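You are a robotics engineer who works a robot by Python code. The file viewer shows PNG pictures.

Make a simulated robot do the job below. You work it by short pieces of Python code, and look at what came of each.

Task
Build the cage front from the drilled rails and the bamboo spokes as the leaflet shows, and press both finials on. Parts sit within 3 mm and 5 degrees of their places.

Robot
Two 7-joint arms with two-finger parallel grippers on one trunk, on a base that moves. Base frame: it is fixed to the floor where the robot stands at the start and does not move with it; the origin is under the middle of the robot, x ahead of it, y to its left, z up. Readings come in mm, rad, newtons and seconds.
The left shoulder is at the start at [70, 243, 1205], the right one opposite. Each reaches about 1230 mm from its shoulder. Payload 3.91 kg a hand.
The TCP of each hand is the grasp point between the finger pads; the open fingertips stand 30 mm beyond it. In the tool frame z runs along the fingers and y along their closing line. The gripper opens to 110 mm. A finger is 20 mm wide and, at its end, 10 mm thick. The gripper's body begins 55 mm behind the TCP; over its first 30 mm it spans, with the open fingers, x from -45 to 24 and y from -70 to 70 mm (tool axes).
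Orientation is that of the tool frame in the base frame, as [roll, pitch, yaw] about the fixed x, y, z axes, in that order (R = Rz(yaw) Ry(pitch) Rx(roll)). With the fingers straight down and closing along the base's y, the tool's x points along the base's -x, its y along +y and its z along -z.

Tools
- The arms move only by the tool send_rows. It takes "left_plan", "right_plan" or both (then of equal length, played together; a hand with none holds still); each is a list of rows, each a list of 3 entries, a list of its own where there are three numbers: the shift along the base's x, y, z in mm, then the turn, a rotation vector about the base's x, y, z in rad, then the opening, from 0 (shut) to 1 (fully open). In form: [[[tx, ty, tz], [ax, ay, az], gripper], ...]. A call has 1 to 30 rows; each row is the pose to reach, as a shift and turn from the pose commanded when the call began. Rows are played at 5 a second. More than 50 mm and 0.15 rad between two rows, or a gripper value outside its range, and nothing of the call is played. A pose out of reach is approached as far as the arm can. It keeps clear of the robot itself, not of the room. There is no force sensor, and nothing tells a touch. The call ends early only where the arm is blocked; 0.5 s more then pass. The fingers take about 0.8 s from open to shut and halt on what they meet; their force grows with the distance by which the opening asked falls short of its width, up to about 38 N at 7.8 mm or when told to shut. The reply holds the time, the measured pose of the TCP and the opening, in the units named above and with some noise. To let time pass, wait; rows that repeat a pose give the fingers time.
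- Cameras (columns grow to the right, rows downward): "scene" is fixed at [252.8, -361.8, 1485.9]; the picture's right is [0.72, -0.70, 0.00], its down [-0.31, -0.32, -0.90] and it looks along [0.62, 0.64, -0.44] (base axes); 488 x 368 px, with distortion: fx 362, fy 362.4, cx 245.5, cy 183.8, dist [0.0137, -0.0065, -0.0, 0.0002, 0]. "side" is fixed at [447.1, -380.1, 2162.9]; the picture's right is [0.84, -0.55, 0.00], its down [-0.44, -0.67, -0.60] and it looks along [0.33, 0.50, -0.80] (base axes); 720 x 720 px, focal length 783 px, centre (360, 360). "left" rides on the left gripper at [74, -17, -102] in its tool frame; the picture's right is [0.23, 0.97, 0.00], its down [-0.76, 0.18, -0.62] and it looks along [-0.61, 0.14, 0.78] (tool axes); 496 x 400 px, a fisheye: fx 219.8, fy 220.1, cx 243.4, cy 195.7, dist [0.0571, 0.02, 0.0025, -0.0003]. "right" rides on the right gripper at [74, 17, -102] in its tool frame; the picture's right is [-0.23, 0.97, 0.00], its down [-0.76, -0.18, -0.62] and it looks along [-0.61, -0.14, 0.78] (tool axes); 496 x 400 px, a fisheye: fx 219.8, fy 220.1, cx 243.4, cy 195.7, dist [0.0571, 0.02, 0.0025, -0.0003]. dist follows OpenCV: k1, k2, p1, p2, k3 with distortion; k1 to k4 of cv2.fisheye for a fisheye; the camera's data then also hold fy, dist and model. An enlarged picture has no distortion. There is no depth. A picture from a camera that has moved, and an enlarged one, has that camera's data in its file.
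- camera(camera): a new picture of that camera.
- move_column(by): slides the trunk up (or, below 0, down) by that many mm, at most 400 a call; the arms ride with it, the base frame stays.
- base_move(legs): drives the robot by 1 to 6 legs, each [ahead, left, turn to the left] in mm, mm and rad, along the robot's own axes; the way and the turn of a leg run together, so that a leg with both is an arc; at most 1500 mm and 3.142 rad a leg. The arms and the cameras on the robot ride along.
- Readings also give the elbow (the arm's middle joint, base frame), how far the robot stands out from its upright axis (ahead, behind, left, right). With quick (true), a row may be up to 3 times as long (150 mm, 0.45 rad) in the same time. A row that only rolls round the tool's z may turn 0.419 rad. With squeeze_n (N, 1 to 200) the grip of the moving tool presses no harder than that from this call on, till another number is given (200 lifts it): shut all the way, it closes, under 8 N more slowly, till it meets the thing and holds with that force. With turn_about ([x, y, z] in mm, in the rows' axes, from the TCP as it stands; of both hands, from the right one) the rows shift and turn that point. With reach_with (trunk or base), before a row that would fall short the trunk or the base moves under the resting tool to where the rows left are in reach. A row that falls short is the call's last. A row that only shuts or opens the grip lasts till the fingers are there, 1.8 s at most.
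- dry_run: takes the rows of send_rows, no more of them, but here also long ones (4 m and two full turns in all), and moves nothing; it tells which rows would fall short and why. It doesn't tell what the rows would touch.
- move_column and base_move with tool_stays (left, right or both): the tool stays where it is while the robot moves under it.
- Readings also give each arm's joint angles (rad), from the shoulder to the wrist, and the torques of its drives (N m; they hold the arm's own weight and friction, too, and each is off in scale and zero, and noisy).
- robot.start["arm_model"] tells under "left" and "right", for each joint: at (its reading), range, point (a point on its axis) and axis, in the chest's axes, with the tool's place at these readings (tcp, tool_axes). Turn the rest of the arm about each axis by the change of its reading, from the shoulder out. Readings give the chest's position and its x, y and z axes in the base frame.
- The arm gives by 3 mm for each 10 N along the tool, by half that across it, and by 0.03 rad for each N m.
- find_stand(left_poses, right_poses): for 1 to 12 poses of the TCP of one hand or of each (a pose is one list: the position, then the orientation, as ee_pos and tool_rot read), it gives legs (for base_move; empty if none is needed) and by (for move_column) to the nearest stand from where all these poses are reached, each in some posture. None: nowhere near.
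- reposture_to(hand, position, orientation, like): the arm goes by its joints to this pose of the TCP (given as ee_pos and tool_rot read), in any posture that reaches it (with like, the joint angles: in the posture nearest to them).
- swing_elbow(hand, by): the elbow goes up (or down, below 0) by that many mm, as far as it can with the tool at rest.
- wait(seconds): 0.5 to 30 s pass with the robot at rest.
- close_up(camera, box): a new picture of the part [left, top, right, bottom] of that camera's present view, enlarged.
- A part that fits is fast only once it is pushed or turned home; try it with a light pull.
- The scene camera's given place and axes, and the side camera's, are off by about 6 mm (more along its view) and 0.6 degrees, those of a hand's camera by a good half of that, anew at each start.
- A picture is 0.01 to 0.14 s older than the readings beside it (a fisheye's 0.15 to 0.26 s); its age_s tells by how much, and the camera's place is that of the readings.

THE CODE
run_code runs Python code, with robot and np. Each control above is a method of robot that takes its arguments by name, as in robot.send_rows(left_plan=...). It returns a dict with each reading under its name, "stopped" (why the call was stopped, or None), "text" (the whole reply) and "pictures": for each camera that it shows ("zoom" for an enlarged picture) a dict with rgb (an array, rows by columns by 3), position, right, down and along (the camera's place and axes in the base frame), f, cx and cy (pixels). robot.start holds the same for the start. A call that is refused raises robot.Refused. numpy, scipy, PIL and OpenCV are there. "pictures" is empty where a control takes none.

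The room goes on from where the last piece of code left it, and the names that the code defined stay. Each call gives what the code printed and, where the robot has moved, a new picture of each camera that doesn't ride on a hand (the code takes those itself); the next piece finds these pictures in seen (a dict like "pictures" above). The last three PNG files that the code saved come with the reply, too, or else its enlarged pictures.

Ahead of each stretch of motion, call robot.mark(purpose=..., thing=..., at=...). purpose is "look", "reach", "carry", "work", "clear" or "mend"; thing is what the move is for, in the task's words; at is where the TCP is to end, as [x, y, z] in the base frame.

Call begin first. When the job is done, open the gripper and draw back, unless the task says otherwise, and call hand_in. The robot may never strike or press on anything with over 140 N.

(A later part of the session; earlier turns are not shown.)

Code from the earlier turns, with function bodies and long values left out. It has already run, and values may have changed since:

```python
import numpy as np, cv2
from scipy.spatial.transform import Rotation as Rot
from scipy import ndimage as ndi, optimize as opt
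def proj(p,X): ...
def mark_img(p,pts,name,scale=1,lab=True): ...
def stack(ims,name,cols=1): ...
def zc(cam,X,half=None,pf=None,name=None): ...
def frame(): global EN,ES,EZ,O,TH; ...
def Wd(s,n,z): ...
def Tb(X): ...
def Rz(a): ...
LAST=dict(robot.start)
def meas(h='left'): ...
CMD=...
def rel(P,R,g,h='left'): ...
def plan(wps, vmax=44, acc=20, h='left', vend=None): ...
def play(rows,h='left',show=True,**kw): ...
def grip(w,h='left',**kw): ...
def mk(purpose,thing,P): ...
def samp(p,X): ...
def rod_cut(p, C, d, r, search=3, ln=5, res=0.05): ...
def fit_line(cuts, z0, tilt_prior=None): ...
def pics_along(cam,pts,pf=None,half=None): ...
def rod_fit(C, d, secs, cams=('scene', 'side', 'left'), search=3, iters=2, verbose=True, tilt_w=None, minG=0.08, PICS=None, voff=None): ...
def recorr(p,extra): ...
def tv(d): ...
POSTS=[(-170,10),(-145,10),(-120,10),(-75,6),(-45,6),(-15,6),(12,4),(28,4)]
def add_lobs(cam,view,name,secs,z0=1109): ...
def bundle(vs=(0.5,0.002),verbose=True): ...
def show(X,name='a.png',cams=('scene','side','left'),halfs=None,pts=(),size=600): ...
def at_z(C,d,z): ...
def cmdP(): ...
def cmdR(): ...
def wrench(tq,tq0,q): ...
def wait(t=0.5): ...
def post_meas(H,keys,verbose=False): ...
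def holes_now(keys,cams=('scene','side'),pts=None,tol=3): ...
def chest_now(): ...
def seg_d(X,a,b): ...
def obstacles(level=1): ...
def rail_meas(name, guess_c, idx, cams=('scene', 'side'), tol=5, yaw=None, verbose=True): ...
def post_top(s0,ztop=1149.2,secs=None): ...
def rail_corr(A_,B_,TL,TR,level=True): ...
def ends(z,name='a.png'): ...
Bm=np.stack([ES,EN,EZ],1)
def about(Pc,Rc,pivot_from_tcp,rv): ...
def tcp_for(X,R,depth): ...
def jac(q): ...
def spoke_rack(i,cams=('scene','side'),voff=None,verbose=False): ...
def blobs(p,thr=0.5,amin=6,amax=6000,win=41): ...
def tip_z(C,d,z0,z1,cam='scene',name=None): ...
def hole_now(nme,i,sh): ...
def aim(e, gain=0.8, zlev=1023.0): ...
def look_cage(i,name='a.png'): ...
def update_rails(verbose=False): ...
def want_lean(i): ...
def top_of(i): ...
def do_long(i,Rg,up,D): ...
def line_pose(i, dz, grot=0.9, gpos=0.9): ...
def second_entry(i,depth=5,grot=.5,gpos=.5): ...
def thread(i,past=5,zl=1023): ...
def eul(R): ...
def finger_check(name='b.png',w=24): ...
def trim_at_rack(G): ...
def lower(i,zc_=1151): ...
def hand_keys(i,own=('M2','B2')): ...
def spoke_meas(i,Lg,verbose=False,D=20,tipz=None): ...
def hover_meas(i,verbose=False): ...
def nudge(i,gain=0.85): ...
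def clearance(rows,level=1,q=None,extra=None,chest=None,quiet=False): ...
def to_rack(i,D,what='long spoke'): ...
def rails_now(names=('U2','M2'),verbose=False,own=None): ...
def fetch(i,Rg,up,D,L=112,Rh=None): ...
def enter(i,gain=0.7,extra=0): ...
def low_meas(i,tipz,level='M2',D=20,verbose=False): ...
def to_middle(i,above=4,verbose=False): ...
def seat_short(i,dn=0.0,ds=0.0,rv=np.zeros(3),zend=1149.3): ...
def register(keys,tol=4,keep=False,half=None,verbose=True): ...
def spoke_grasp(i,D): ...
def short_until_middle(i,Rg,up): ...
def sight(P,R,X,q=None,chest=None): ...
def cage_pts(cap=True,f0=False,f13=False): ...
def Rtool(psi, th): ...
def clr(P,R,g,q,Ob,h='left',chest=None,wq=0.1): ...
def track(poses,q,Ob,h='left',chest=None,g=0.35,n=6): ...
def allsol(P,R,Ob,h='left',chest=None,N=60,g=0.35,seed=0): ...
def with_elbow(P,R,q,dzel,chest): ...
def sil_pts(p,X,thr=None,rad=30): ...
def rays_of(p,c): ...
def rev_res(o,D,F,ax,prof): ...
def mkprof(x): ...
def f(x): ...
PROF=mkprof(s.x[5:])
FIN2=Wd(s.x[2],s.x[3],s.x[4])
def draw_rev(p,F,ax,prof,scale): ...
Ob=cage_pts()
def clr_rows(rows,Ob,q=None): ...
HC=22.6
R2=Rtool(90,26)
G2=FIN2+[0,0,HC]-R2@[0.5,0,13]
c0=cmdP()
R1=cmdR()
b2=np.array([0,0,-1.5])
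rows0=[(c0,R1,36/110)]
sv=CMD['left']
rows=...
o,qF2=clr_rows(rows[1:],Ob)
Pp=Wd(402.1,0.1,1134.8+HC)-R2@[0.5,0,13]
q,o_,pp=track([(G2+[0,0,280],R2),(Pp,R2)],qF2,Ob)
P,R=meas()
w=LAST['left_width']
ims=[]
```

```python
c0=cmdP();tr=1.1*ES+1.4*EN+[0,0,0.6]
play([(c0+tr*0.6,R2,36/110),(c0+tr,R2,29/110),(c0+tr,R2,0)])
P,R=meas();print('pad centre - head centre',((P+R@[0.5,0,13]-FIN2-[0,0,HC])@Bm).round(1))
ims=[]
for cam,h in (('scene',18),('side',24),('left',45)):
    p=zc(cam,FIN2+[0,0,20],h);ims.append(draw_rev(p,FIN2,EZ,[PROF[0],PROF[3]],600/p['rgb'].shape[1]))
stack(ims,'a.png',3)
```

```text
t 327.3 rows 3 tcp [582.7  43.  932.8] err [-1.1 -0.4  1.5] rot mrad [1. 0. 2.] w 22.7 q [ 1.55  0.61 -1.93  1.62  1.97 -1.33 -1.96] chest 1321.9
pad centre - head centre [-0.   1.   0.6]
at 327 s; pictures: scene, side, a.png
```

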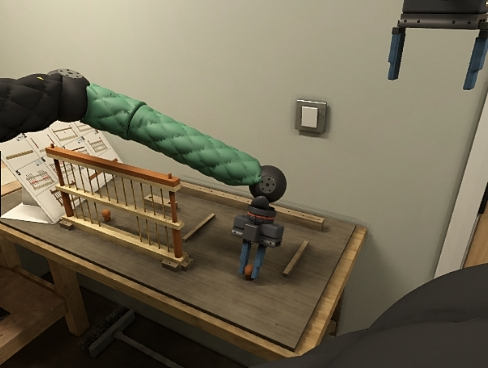

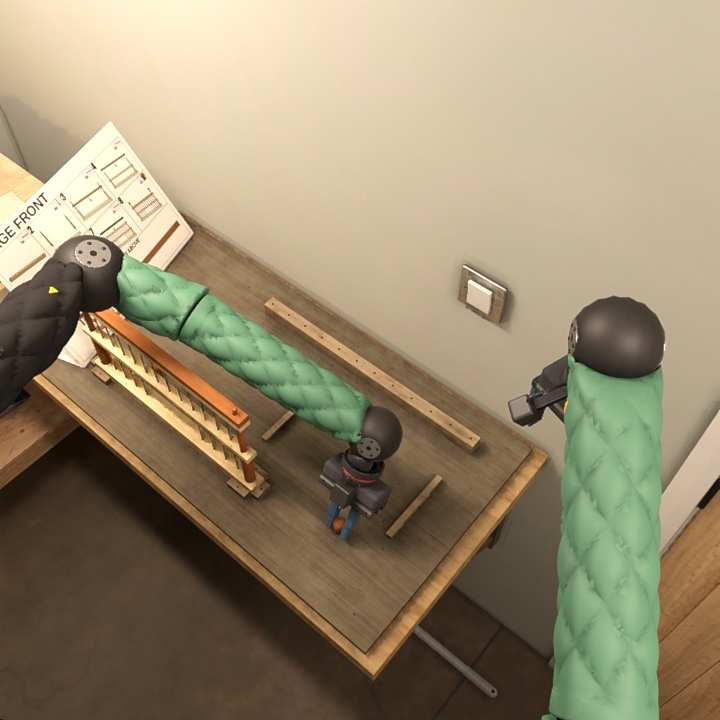

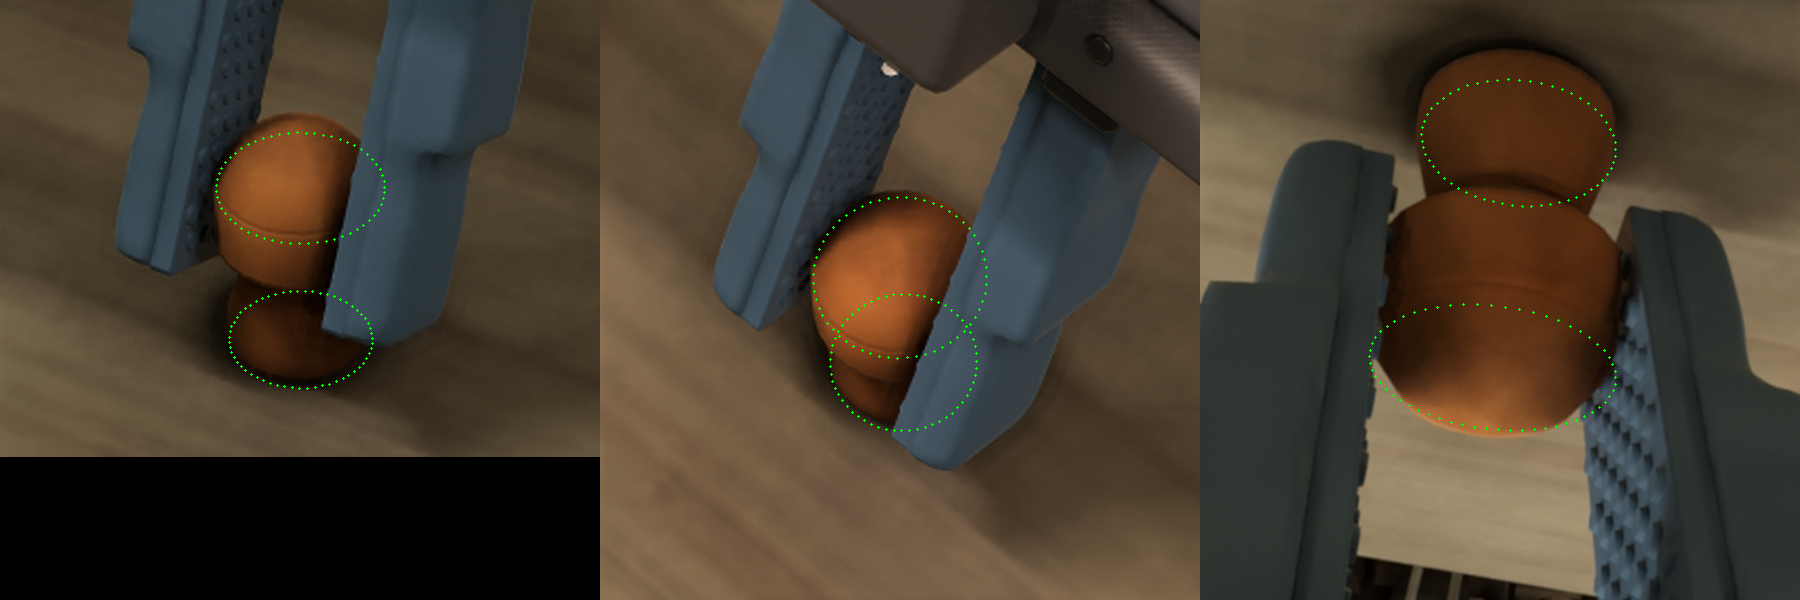

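```python
def outline(p,F,ax,prof,n=120):
    # model silhouette points (pixels), by bisection from slices
    e1=np.cross(ax,ES);e1/=np.linalg.norm(e1);e2=np.cross(ax,e1);a=np.linspace(0,2*np.pi,72,endpoint=False);U=np.cos(a)[:,None]*e1+np.sin(a)[:,None]*e2
    K=3;h,w=p['rgb'].shape[:2];m=np.zeros((h*K,w*K),np.uint8)
    for (h0,r0),(h1,r1) in zip(prof[:-1],prof[1:]):
        q=np.vstack([proj(p,F+ax*h0+r0*U),proj(p,F+ax*h1+r1*U)]);cv2.fillConvexPoly(m,cv2.convexHull(((q+.5)*K*16-8).astype(np.int32)),1,shift=4)
    cs,_=cv2.findContours(m,cv2.RETR_EXTERNAL,cv2.CHAIN_APPROX_NONE)
    if not cs: return np.zeros((0,2)),np.zeros((0,2))
    c=max(cs,key=len)[:,0,:].astype(float);c=(ndi.gaussian_filter1d(c,6,axis=0,mode='wrap')+.5)/K-.5
    t=np.roll(c,-4,0)-np.roll(c,4,0);nn=np.c_[-t[:,1],t[:,0]];nn/=np.linalg.norm(nn,axis=1,keepdims=True)+1e-9
    if ((c-c.mean(0))*nn).sum()<0: nn=-nn
    k=max(len(c)//n,1);return c[::k],nn[::k]
def finger_hit(o,D,tmax,P,R,w):
    oo=(o-P)@R;DD=D@R;hit=np.zeros(len(D),bool)
    for sg in(-1,1):
        lo=np.array([-11,min(sg*(w/2),sg*(w/2+18)),-60]);hi=np.array([12,max(sg*(w/2),sg*(w/2+18)),26.5])
        t1=(lo-oo)/DD;t2=(hi-oo)/DD;tn=np.minimum(t1,t2).max(1);tf=np.maximum(t1,t2).min(1);hit|=(tn<tf)&(tn<tmax)
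    return hit
def edge_pts(p,F,ax,prof,search,hand=True,hmin=None):
    c,nn=outline(p,F,ax,prof);ppm=p['f']/((F-p['position'])@p['along']);a=np.arange(-search*ppm,search*ppm,0.25)
    im=np.log(ndi.gaussian_filter(p['rgb'].astype(float),(.8,.8,0))+8);ft=[2*(im[...,0]-im[...,1]),1.2*(im[...,0]-im[...,2]),0.6*im.mean(2)]
    X=c[:,None,:]+a[None,:,None]*nn[:,None,:];G=0
    for f_ in ft: G=G+(ndi.gaussian_filter1d(ndi.map_coordinates(f_,[X[...,1],X[...,0]],order=1,mode='nearest'),4,axis=1,order=1)*4)**2
    G=np.sqrt(G);k=G.argmax(1);ii=np.arange(len(c));h,w=p['rgb'].shape[:2]
    ok=(k>1)&(k<len(a)-2)&(G[ii,k]>0.025)&(c[:,0]>4)&(c[:,1]>4)&(c[:,0]<w-5)&(c[:,1]<h-5);pts=X[ii,k]
    o,D=rays_of(p,pts)
    if hand: ok&=~finger_hit(o,rays_of(p,c)[1],np.linalg.norm(F+ax*prof[-1][0]/2-o)+3,*meas(),LAST['left_width'])
    if hmin is not None:
        v=F-o;v-=ax*(v@ax);t=(v@v)/(D@v);ok&=((o+D*t[:,None]-F)@ax)>hmin
    return o,D[ok],pts[ok]
def fit_rev(ps,F,ax,prof,searches=(2.5,1.2,0.6),tiltw=1.0,hand=True,hmin=None,name=None,size=600,posw=0.02):
    ax0=ax;F0=F
    for se in searches:
        E=[edge_pts(p,F,ax,prof,se,hand,hmin) for p in ps]
        def pose(x):
            a=ax+x[3]*ES+x[4]*EN;return F+Bm@x[:3],a/np.linalg.norm(a)
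        def f(x):
            F_,a=pose(x);return np.concatenate([rev_res(o,D,F_,a,prof) for o,D,_ in E if len(D)]+[tiltw*(a-ax0),posw*(F_-F0)])
        s=opt.least_squares(f,np.zeros(5),loss='cauchy',f_scale=max(se/5,0.12),x_scale=[1,1,1,.05,.05]);F,ax=pose(s.x)
    print('fit',Tb(F).round(2),'lean mrad',tv(ax).round(0),'n',[len(e[1]) for e in E],'med res',[np.median(np.abs(rev_res(o,D,F,ax,prof))).round(2) for o,D,_ in E if len(D)])
    if name:
        ims=[]
        for p,e in zip(ps,E):
            sc=size/p['rgb'].shape[1];im=mark_img(p,[],None,sc,False)
            for u,v in outline(p,F,ax,prof)[0]: cv2.circle(im,(int((u+.5)*sc),int((v+.5)*sc)),1,(0,255,0),-1)
            for u,v in e[2]: cv2.circle(im,(int((u+.5)*sc),int((v+.5)*sc)),1,(255,255,255),-1)
            ims.append(im)
        stack(ims,name,3)
    return F,ax
psF=[zc(cam,FIN2+[0,0,18],h) for cam,h in (('scene',18),('side',24),('left',45))]
Ff,af=fit_rev(psF[:2],FIN2+[0,0,0.7],EZ,PROF,name='a.png')
Fh,ah=fit_rev(psF[2:],FIN2+[0,0,0.7]+2*EN,EZ,PROF,searches=(3.5,2,1,0.6),name='b.png')
P,R=meas();print('in tool: fixed',((Ff-P)@R).round(2),(af@R).round(3),'hand',((Fh-P)@R).round(2),(ah@R).round(3))
```

```text
fit [582.06  37.15 898.75] lean mrad [ 5. -8.] n [64, 51] med res [np.float64(0.08), np.float64(0.06)]
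fit [581.72  40.58 897.29] lean mrad [  7. -15.] n [89] med res [np.float64(0.07)]
in tool: fixed [ 9.64 -0.68 33.18] [-0.445  0.004 -0.896] hand [13.36 -1.02 32.99] [-0.451  0.007 -0.892]
at 327 s; pictures: a.png, b.png
```

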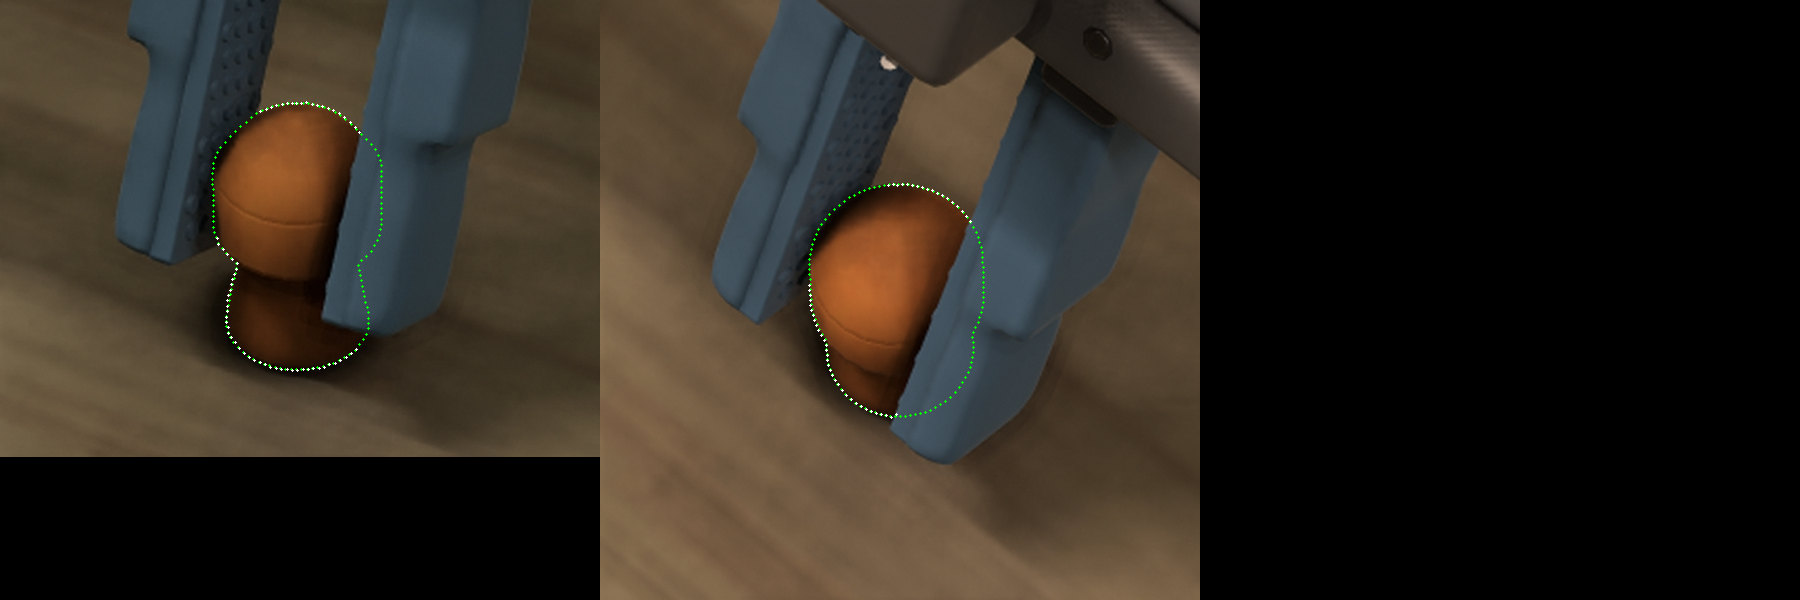

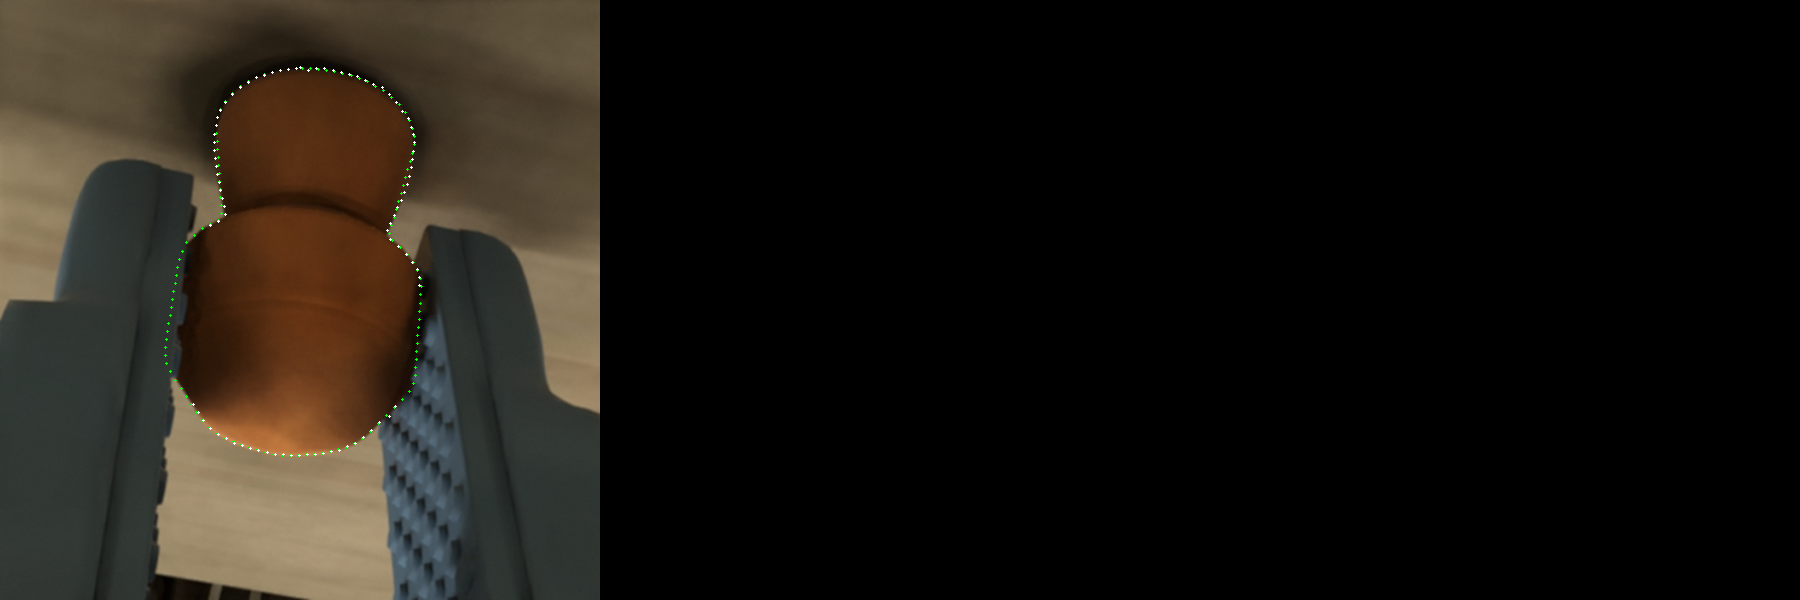

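```python
FT2=(Ff-P)@R;AT2=af@R
PINP=[(0,4.0),(10.1,4.0),(12,2.6)]
def pin_fit(s0,name=None,cams=('scene','side'),z=1147.7):
    X=Wd(s0,0.2,z-12);ps=[zc(cam,X+[0,0,6],{'scene':14,'side':16}[cam]) for cam in cams]
    F,a=fit_rev(ps,X,EZ,PINP,searches=(1.8,1,0.5),tiltw=300,hand=False,hmin=4,name=name,size=600);return F+a*12
PR=pin_fit(402.2,'a.png');print(Tb(PR))
for s0 in (0.5,402.3):
    T_,d=post_top(s0,1147,secs=POSTS[:6]);print('post',Tb(T_).round(2),tv(d).round(1))
```

```text
fit [ 402.16   -0.16 1136.45] lean mrad [-0. -0.] n [75, 48] med res [np.float64(0.07), np.float64(0.04)]
[ 402.157   -0.159 1148.45 ]
post [   0.68    0.1  1147.  ] [ 2.  -1.7]
post [ 402.27   -0.12 1147.  ] [ 0.  -0.8]
at 327 s; pictures: a.png
```

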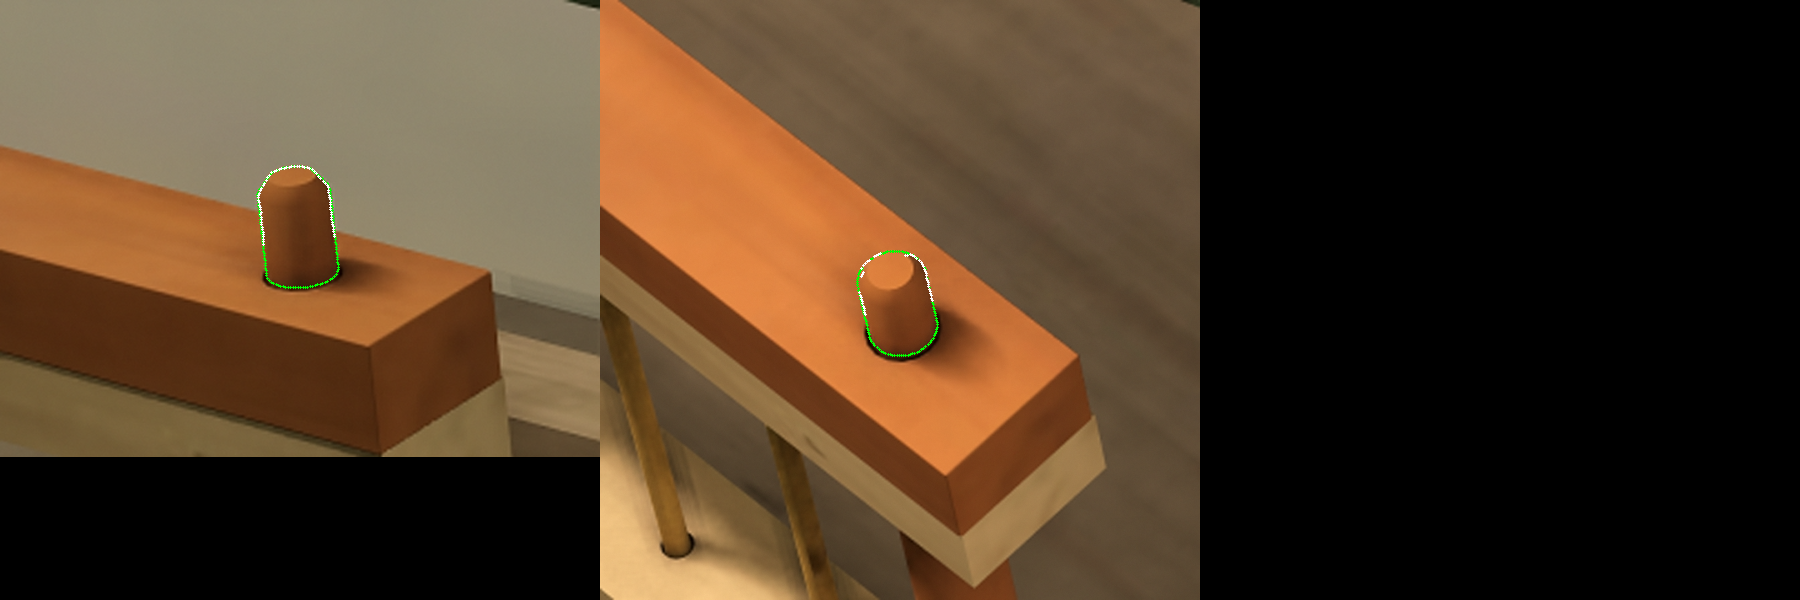

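```python
Rp=Rot.from_rotvec(np.cross(cmdR()@AT2,EZ)).as_matrix()@cmdR()
Ph=PR+[0,0,5]-Rp@FT2+[0,0,-0.5]+0.5*ES
c0=cmdP()
rows=plan([(c0+[0,0,30]+6*EN,R2,0,12,16),(Wd(530,45,1228),Rp,0,70),(Ph+[0,0,40],Rp,0,26),(Ph,Rp,0,0,9)],vmax=40,acc=13)
o,_=clr_rows(rows,Ob)
print(np.array([Tb(r[0]+r[1]@FT2) for r in rows]).round(0).tolist())
t=robot.dry_run(left_plan=[rel(*x) for x in rows[-30:]])['text'];assert 'every row' in t and o[:,0].min()>25
mk('carry','finial',Ph+[0,0,-18]);play(rows)
def fin_meas(FT,AT,pin,name='a.png'):
    P,R=meas();F=P+R@FT;ps=[zc(cam,F+[0,0,10],h) for cam,h in (('scene',22),('side',26))]
    F,a=fit_rev(ps,F,R@AT,PROF,searches=(3,1.5,0.8,0.5),tiltw=15)
    ph=zc('left',F+[0,0,4],45);ims=[]
    for p in ps+[ph]:
        sc=620/p['rgb'].shape[1];im=mark_img(p,[],None,sc,False)
        if p is not ph:
            for u,v in outline(p,F,a,PROF,50)[0]: cv2.circle(im,(int((u+.5)*sc),int((v+.5)*sc)),1,(0,255,0),-1)
        ims.append(im)
    stack(ims,name,3);e=(F-pin)@Bm;print('foot - pin top',e.round(2),'in tool',((F-P)@R).round(2),(a@R).round(3));return F,a,e
F,a,e=fin_meas(FT2,AT2,PR)
```

```text
min arm/body/cam/fing [ 38.  83. 119.   9.] ik 0.0 margin 0.32 q [ 1.85  1.   -1.84  1.94  2.13 -1.65 -1.94] elbow [ -49. -122. 1396.]
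[[583.0, 39.0, 907.0], [583.0, 42.0, 922.0], [580.0, 43.0, 941.0], [574.0, 43.0, 972.0], [566.0, 42.0, 1010.0], [559.0, 41.0, 1049.0], [551.0, 41.0, 1088.0], [543.0, 40.0, 1127.0], [528.0, 37.0, 1164.0], [499.0, 29.0, 1188.0], [463.0, 19.0, 1193.0], [436.0, 10.0, 1193.0], [416.0, 4.0, 1191.0], [408.0, 1.0, 1185.0], [404.0, 0.0, 1177.0], [403.0, -0.0, 1168.0], [403.0, -0.0, 1159.0], [403.0, -0.0, 1153.0]]
t 331.8 rows 18 tcp [ 401.9    6.2 1187.2] err [-1.3  0.2  0.2] rot mrad [3. 2. 2.] w 22.7 q [ 1.84  1.   -1.83  1.93  2.11 -1.65 -1.94] chest 1326.6
fit [ 402.84   -0.21 1151.57] lean mrad [ -9. -11.] n [76, 48] med res [np.float64(0.11), np.float64(0.09)]
foot - pin top [ 0.69 -0.05  3.12] in tool [10.    0.86 34.8 ] [-0.452 -0.006 -0.892]
at 332 s; pictures: scene, side, a.png
```

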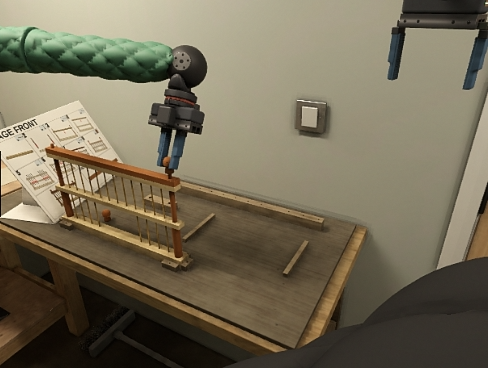

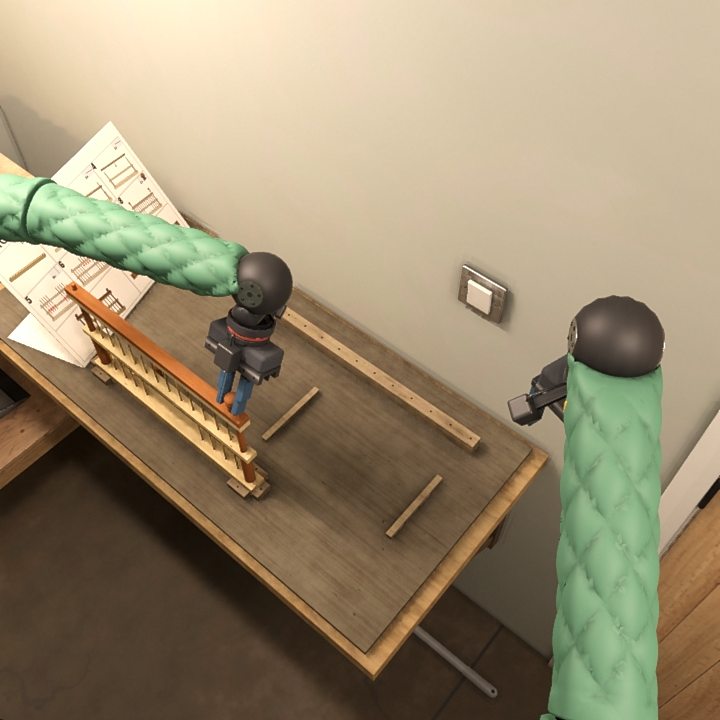

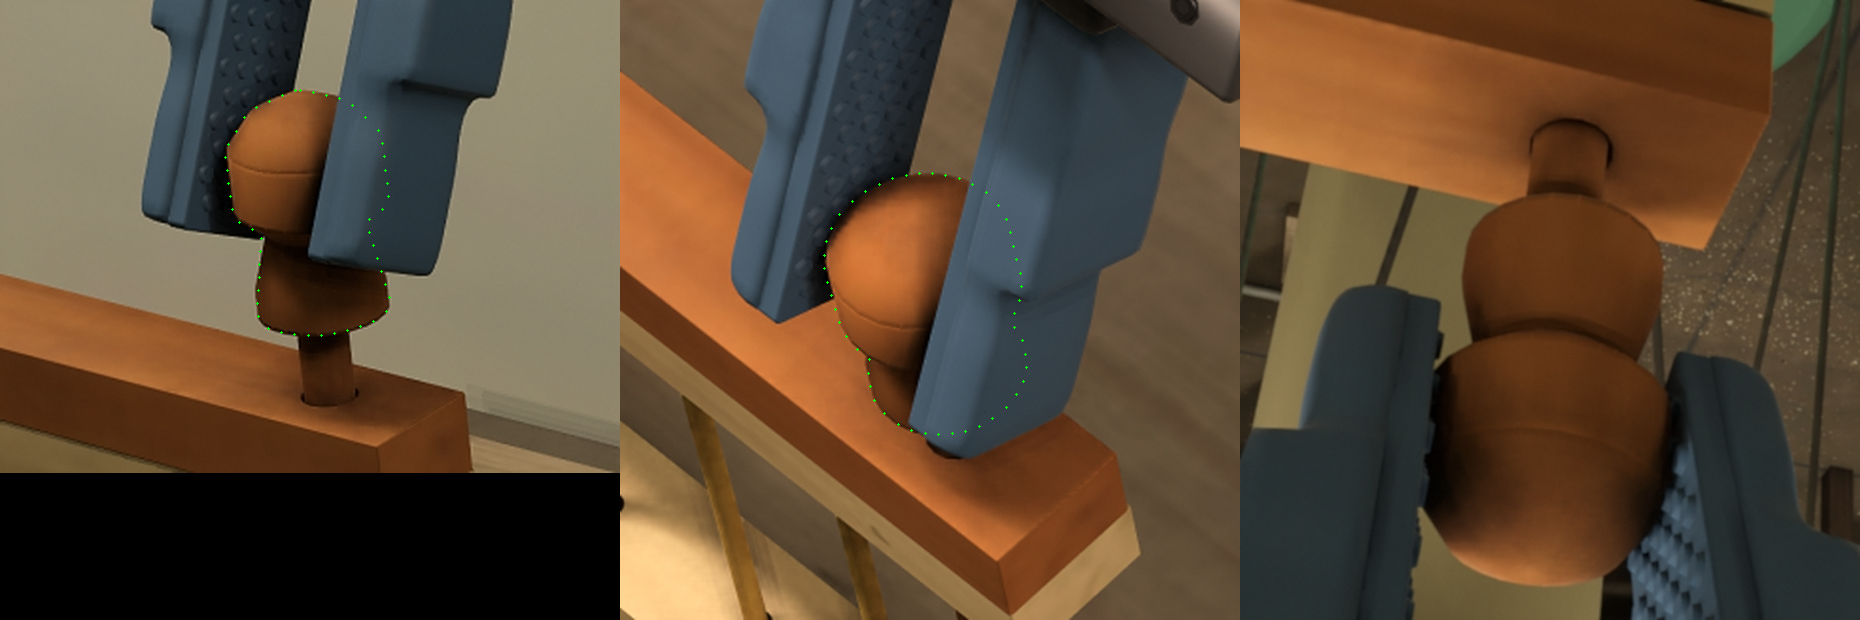

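```python
mk('work','finial',Ph+[0,0,-18])
FT2=(F-meas()[0])@meas()[1];tq0=np.array(LAST['left_joint torques'])
c0=cmdP();R0_=cmdR();dzs=np.cumsum([1.2,1.4,1.6,1.8,2,2,1.5])
play([(c0-0.4*ES*min((k+1)/2,1)+[0,0,-z],R0_,0) for k,z in enumerate(dzs)])
F,a,e=fin_meas(FT2,AT2,PR)
print(wrench(LAST['left_joint torques'],tq0,np.array(LAST['left_joint angles'])))
T_,d=post_top(402.3,1147,secs=POSTS[:6]);print('post',Tb(T_).round(2),tv(d).round(1))
```

```text
t 333.7 rows 7 tcp [ 402.4    5.3 1175.9] err [-0.4 -0.6  0.4] rot mrad [3. 2. 2.] w 22.7 q [ 1.84  1.   -1.85  1.93  2.11 -1.63 -1.94] chest 1326.1
fit [ 402.85   -0.42 1141.03] lean mrad [ -2. -11.] n [77, 38] med res [np.float64(0.13), np.float64(0.1)]
foot - pin top [ 0.69 -0.26 -7.42] in tool [10.27  0.4  33.82] [-0.452  0.    -0.892]
(array([ 0.648,  1.992, -0.99 ]), array([-0.254,  0.046, -0.121]))
post [ 403.25   -0.83 1147.  ] [ 5.  -4.3]
at 334 s; pictures: scene, side, a.png
```

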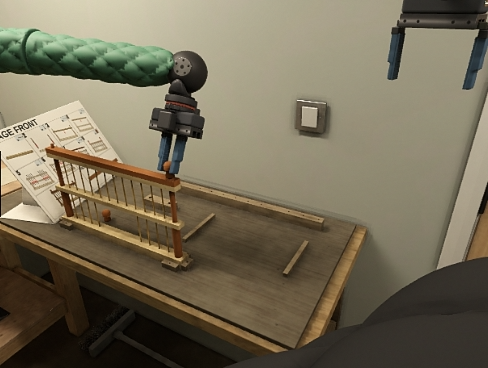

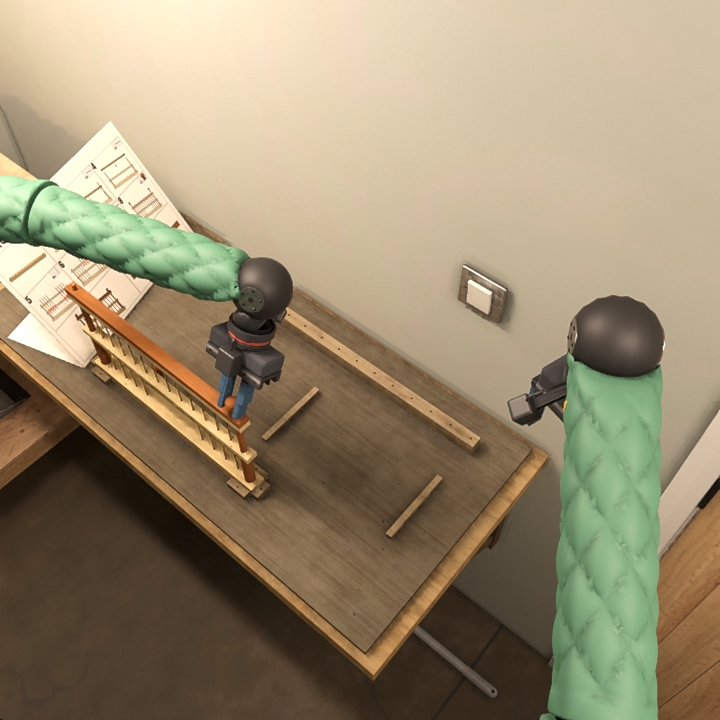

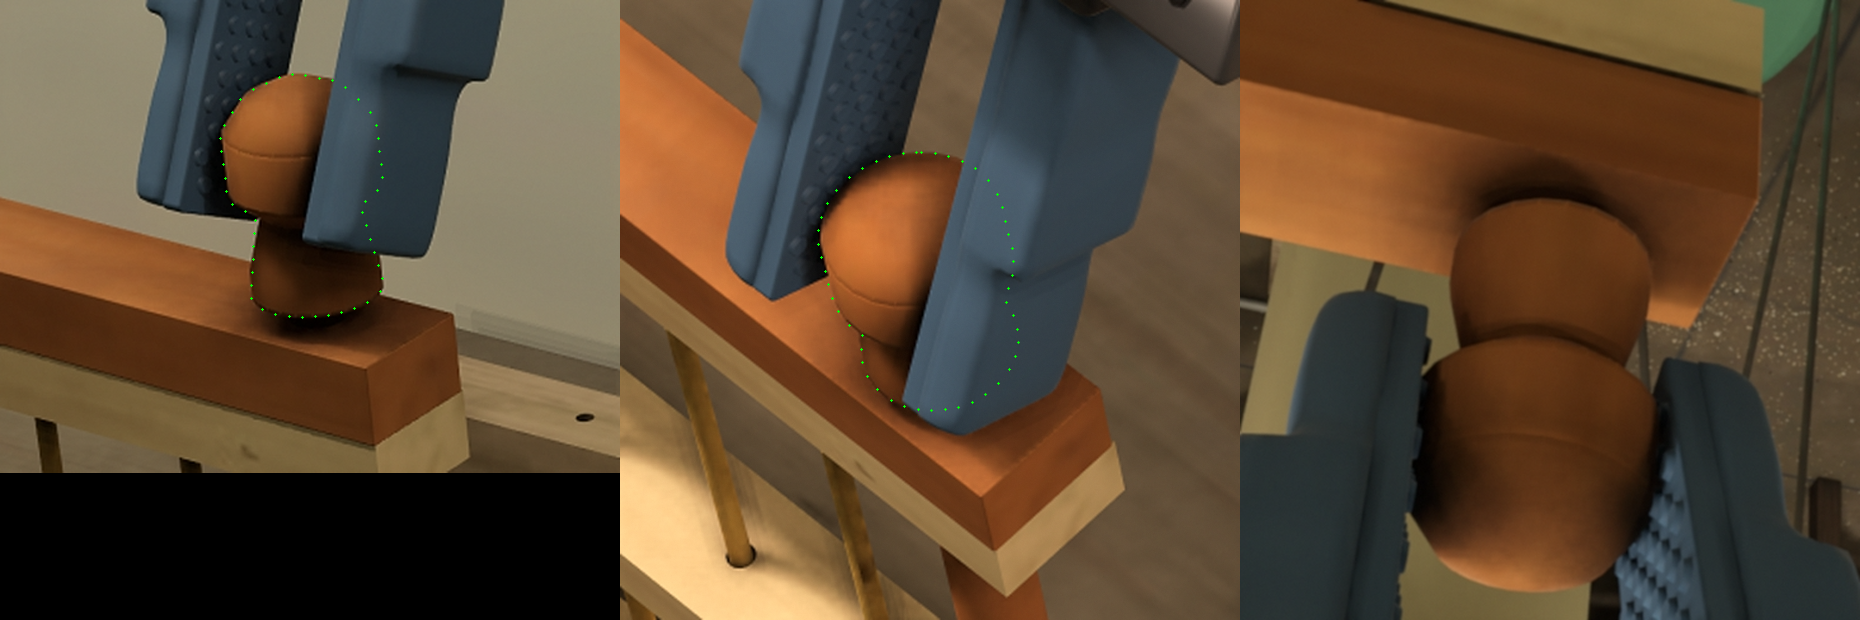

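```python
FT2=(F-meas()[0])@meas()[1];tq0=np.array(LAST['left_joint torques']);cfree=cmdP();Pfree=meas()[0];Ffree=F.copy()
c0=cmdP();R0_=cmdR();dzs=np.cumsum([1.5,1.5,1.6,1.6,1.6,1.6,1.6,1.5])
play([(c0-0.6*ES*min((k+1)/2,1)-EN*max(z-5,0)*0.15+[0,0,-z],R0_,0) for k,z in enumerate(dzs)])
F,a,e=fin_meas(FT2,AT2,PR)
print(wrench(LAST['left_joint torques'],tq0,np.array(LAST['left_joint angles'])))
T_,d=post_top(402.3,1147,secs=POSTS[:6]);print('post',Tb(T_).round(2),tv(d).round(1))
```

```text
t 335.6 rows 8 tcp [ 403.     6.7 1172. ] err [0.8 1.9 9. ] rot mrad [3. 0. 3.] w 22.7 q [ 1.83  1.   -1.85  1.93  2.1  -1.63 -1.95] chest 1325.6
fit [ 403.15   -0.31 1137.18] lean mrad [-15.  -7.] n [73, 41] med res [np.float64(0.11), np.float64(0.12)]
foot - pin top [  0.99  -0.16 -11.26] in tool [ 9.1  -0.   34.33] [-0.449 -0.01  -0.894]
(array([-2.37 , -2.45 , 24.204]), array([0.332, 0.145, 0.145]))
post [ 403.33   -0.23 1147.  ] [ 4.7 -1.1]
at 336 s; pictures: scene, side, a.png
```

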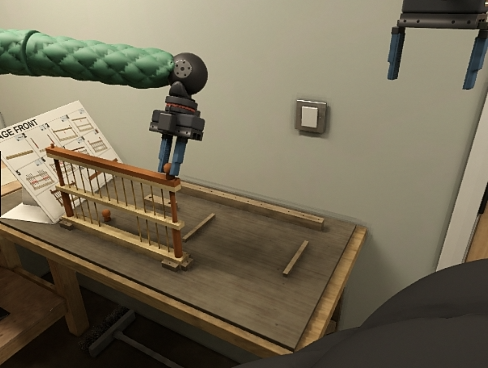

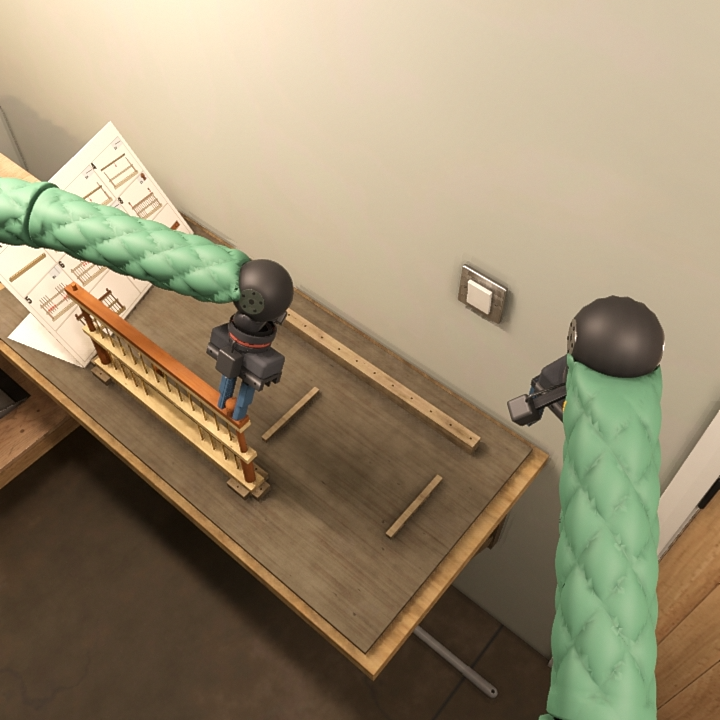

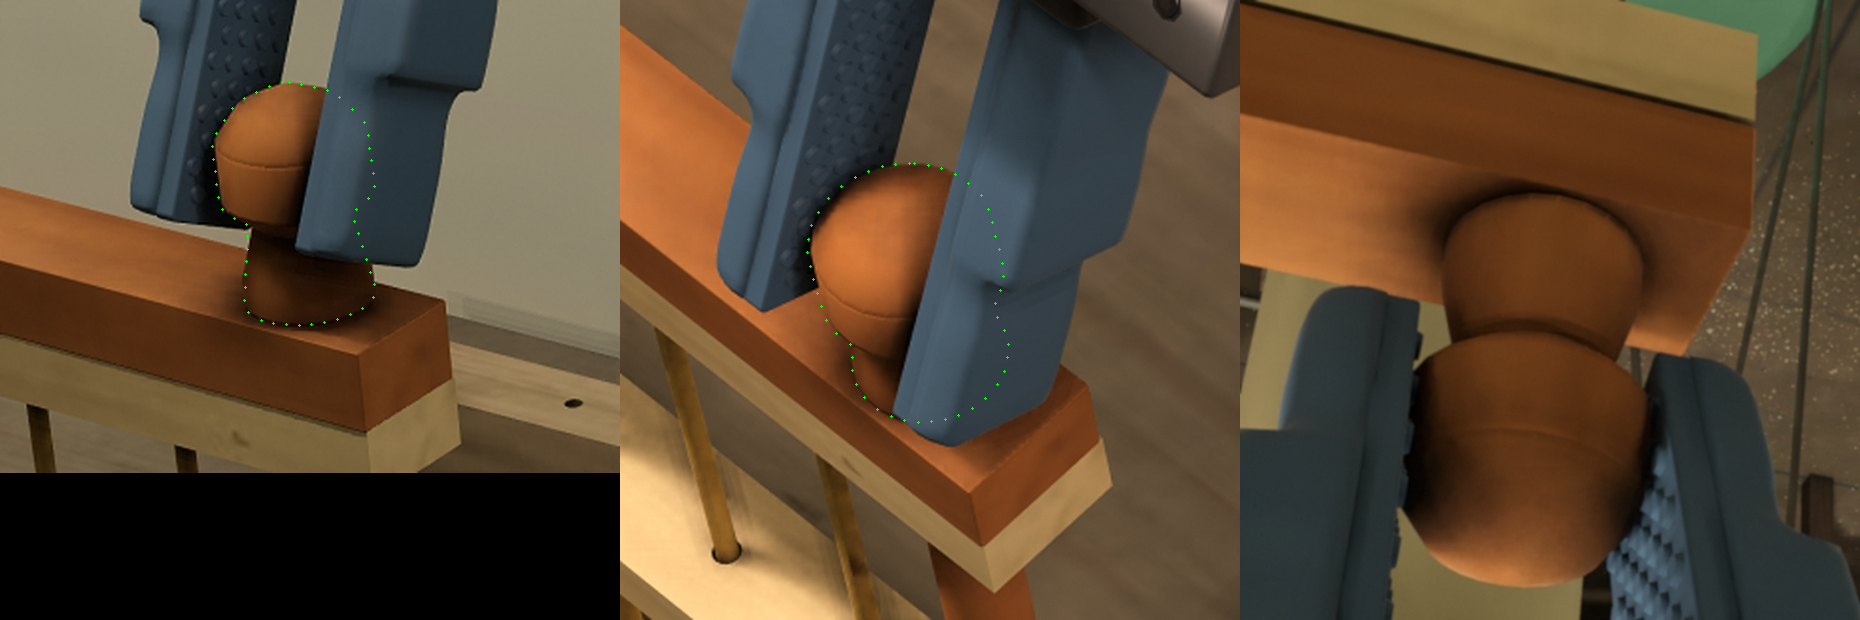

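```python
ims=[];PC={}
for cam,h in (('scene',12),('side',14),('left',28)):
    p=zc(cam,Wd(409,0,1133),h);PC[cam]=p
    pts=[Wd(421.2,n_,z) for n_ in(-11.2,10.8) for z in(1134.75,1122.75,1112.75)]
    ims.append(mark_img(p,[proj(p,X) for X in pts] if cam!='left' else [],None,660/p['rgb'].shape[1],False))
stack(ims,'a.png',3)
```

```text
at 336 s; pictures: a.png
```

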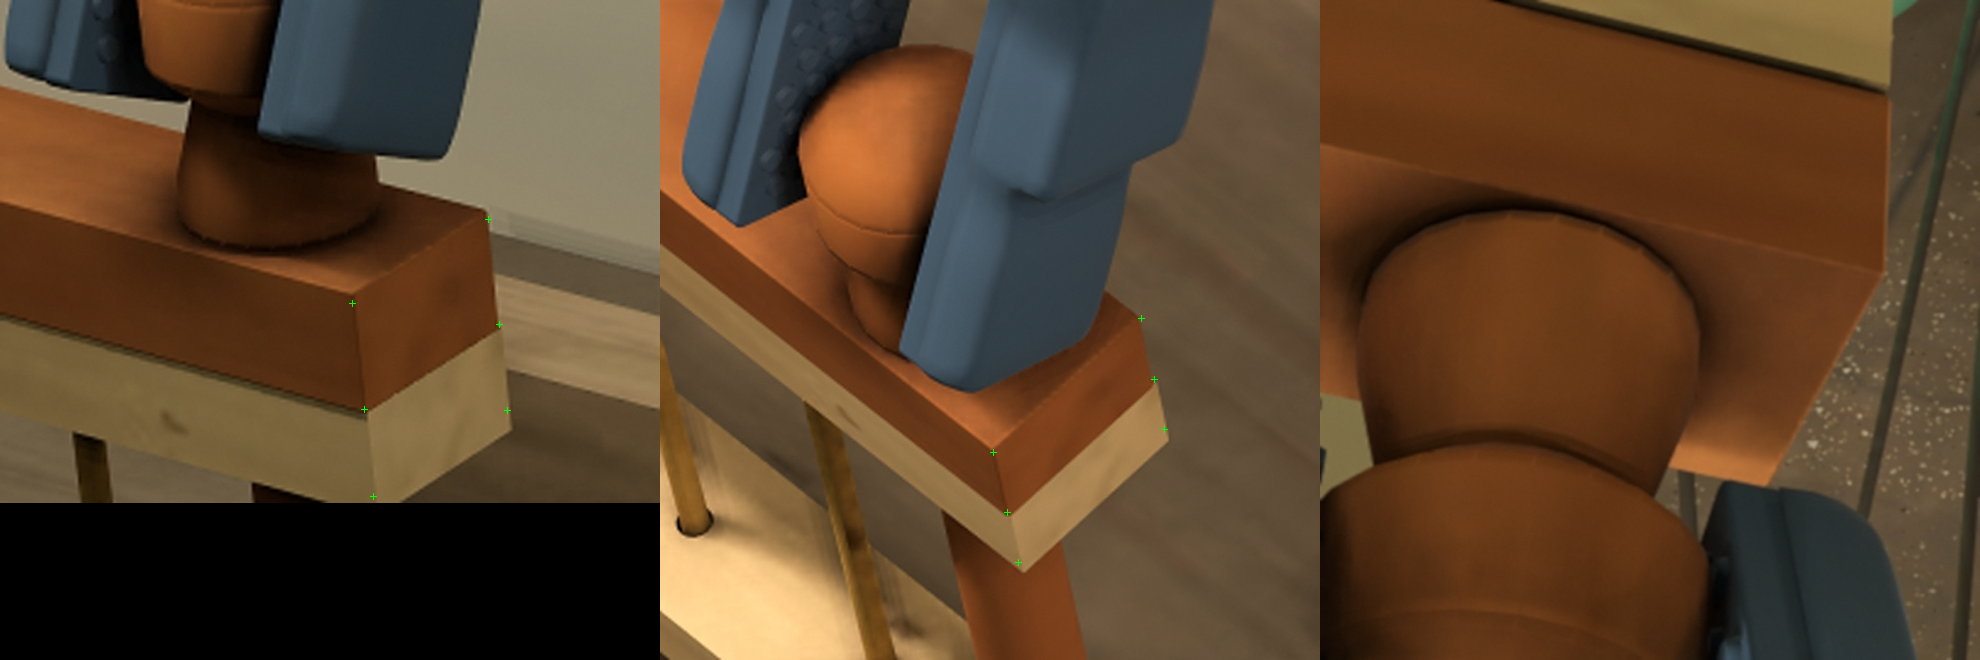

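```python
c0=cmdP();R0_=cmdR();dzs=np.cumsum([1.5,1.5,1.5,1.2]);Fa=F.copy()
play([(c0-0.6*ES*min((k+1)/3,1)-EN*z*0.19+[0,0,-z],R0_,0) for k,z in enumerate(dzs)])
F,a,e=fin_meas(FT2,AT2,PR,'b.png')
print(wrench(LAST['left_joint torques'],tq0,np.array(LAST['left_joint angles'])))
T_,d=post_top(402.3,1147,secs=POSTS[:6]);print('post',Tb(T_).round(2),tv(d).round(1))
def foot_view(s0,name='a.png'):
    ims=[]
    for cam,h in (('scene',12),('side',14),('left',28)):
        p=zc(cam,Wd(s0,0,1133),h);ims.append(mark_img(p,[],None,660/p['rgb'].shape[1],False))
    stack(ims,name,3)
foot_view(409)
```

```text
t 336.6 rows 4 tcp [ 401.7    4.9 1167.4] err [ 0.1  1.1 10.1] rot mrad [-2. -3. -0.] w 22.6 q [ 1.82  1.   -1.85  1.93  2.1  -1.62 -1.96] chest 1325.4
fit [ 401.85   -0.6  1136.75] lean mrad [-7. -6.] n [69, 41] med res [np.float64(0.08), np.float64(0.09)]
foot - pin top [ -0.31  -0.44 -11.7 ] in tool [ 8.77 -0.09 29.88] [-0.452  0.001 -0.892]
(array([ 0.365,  1.231, 25.411]), array([-0.322,  0.597,  0.   ]))
post [ 402.49   -1.05 1147.  ] [ 0.8 -4.9]
at 337 s; pictures: scene, side, b.png, a.png
```

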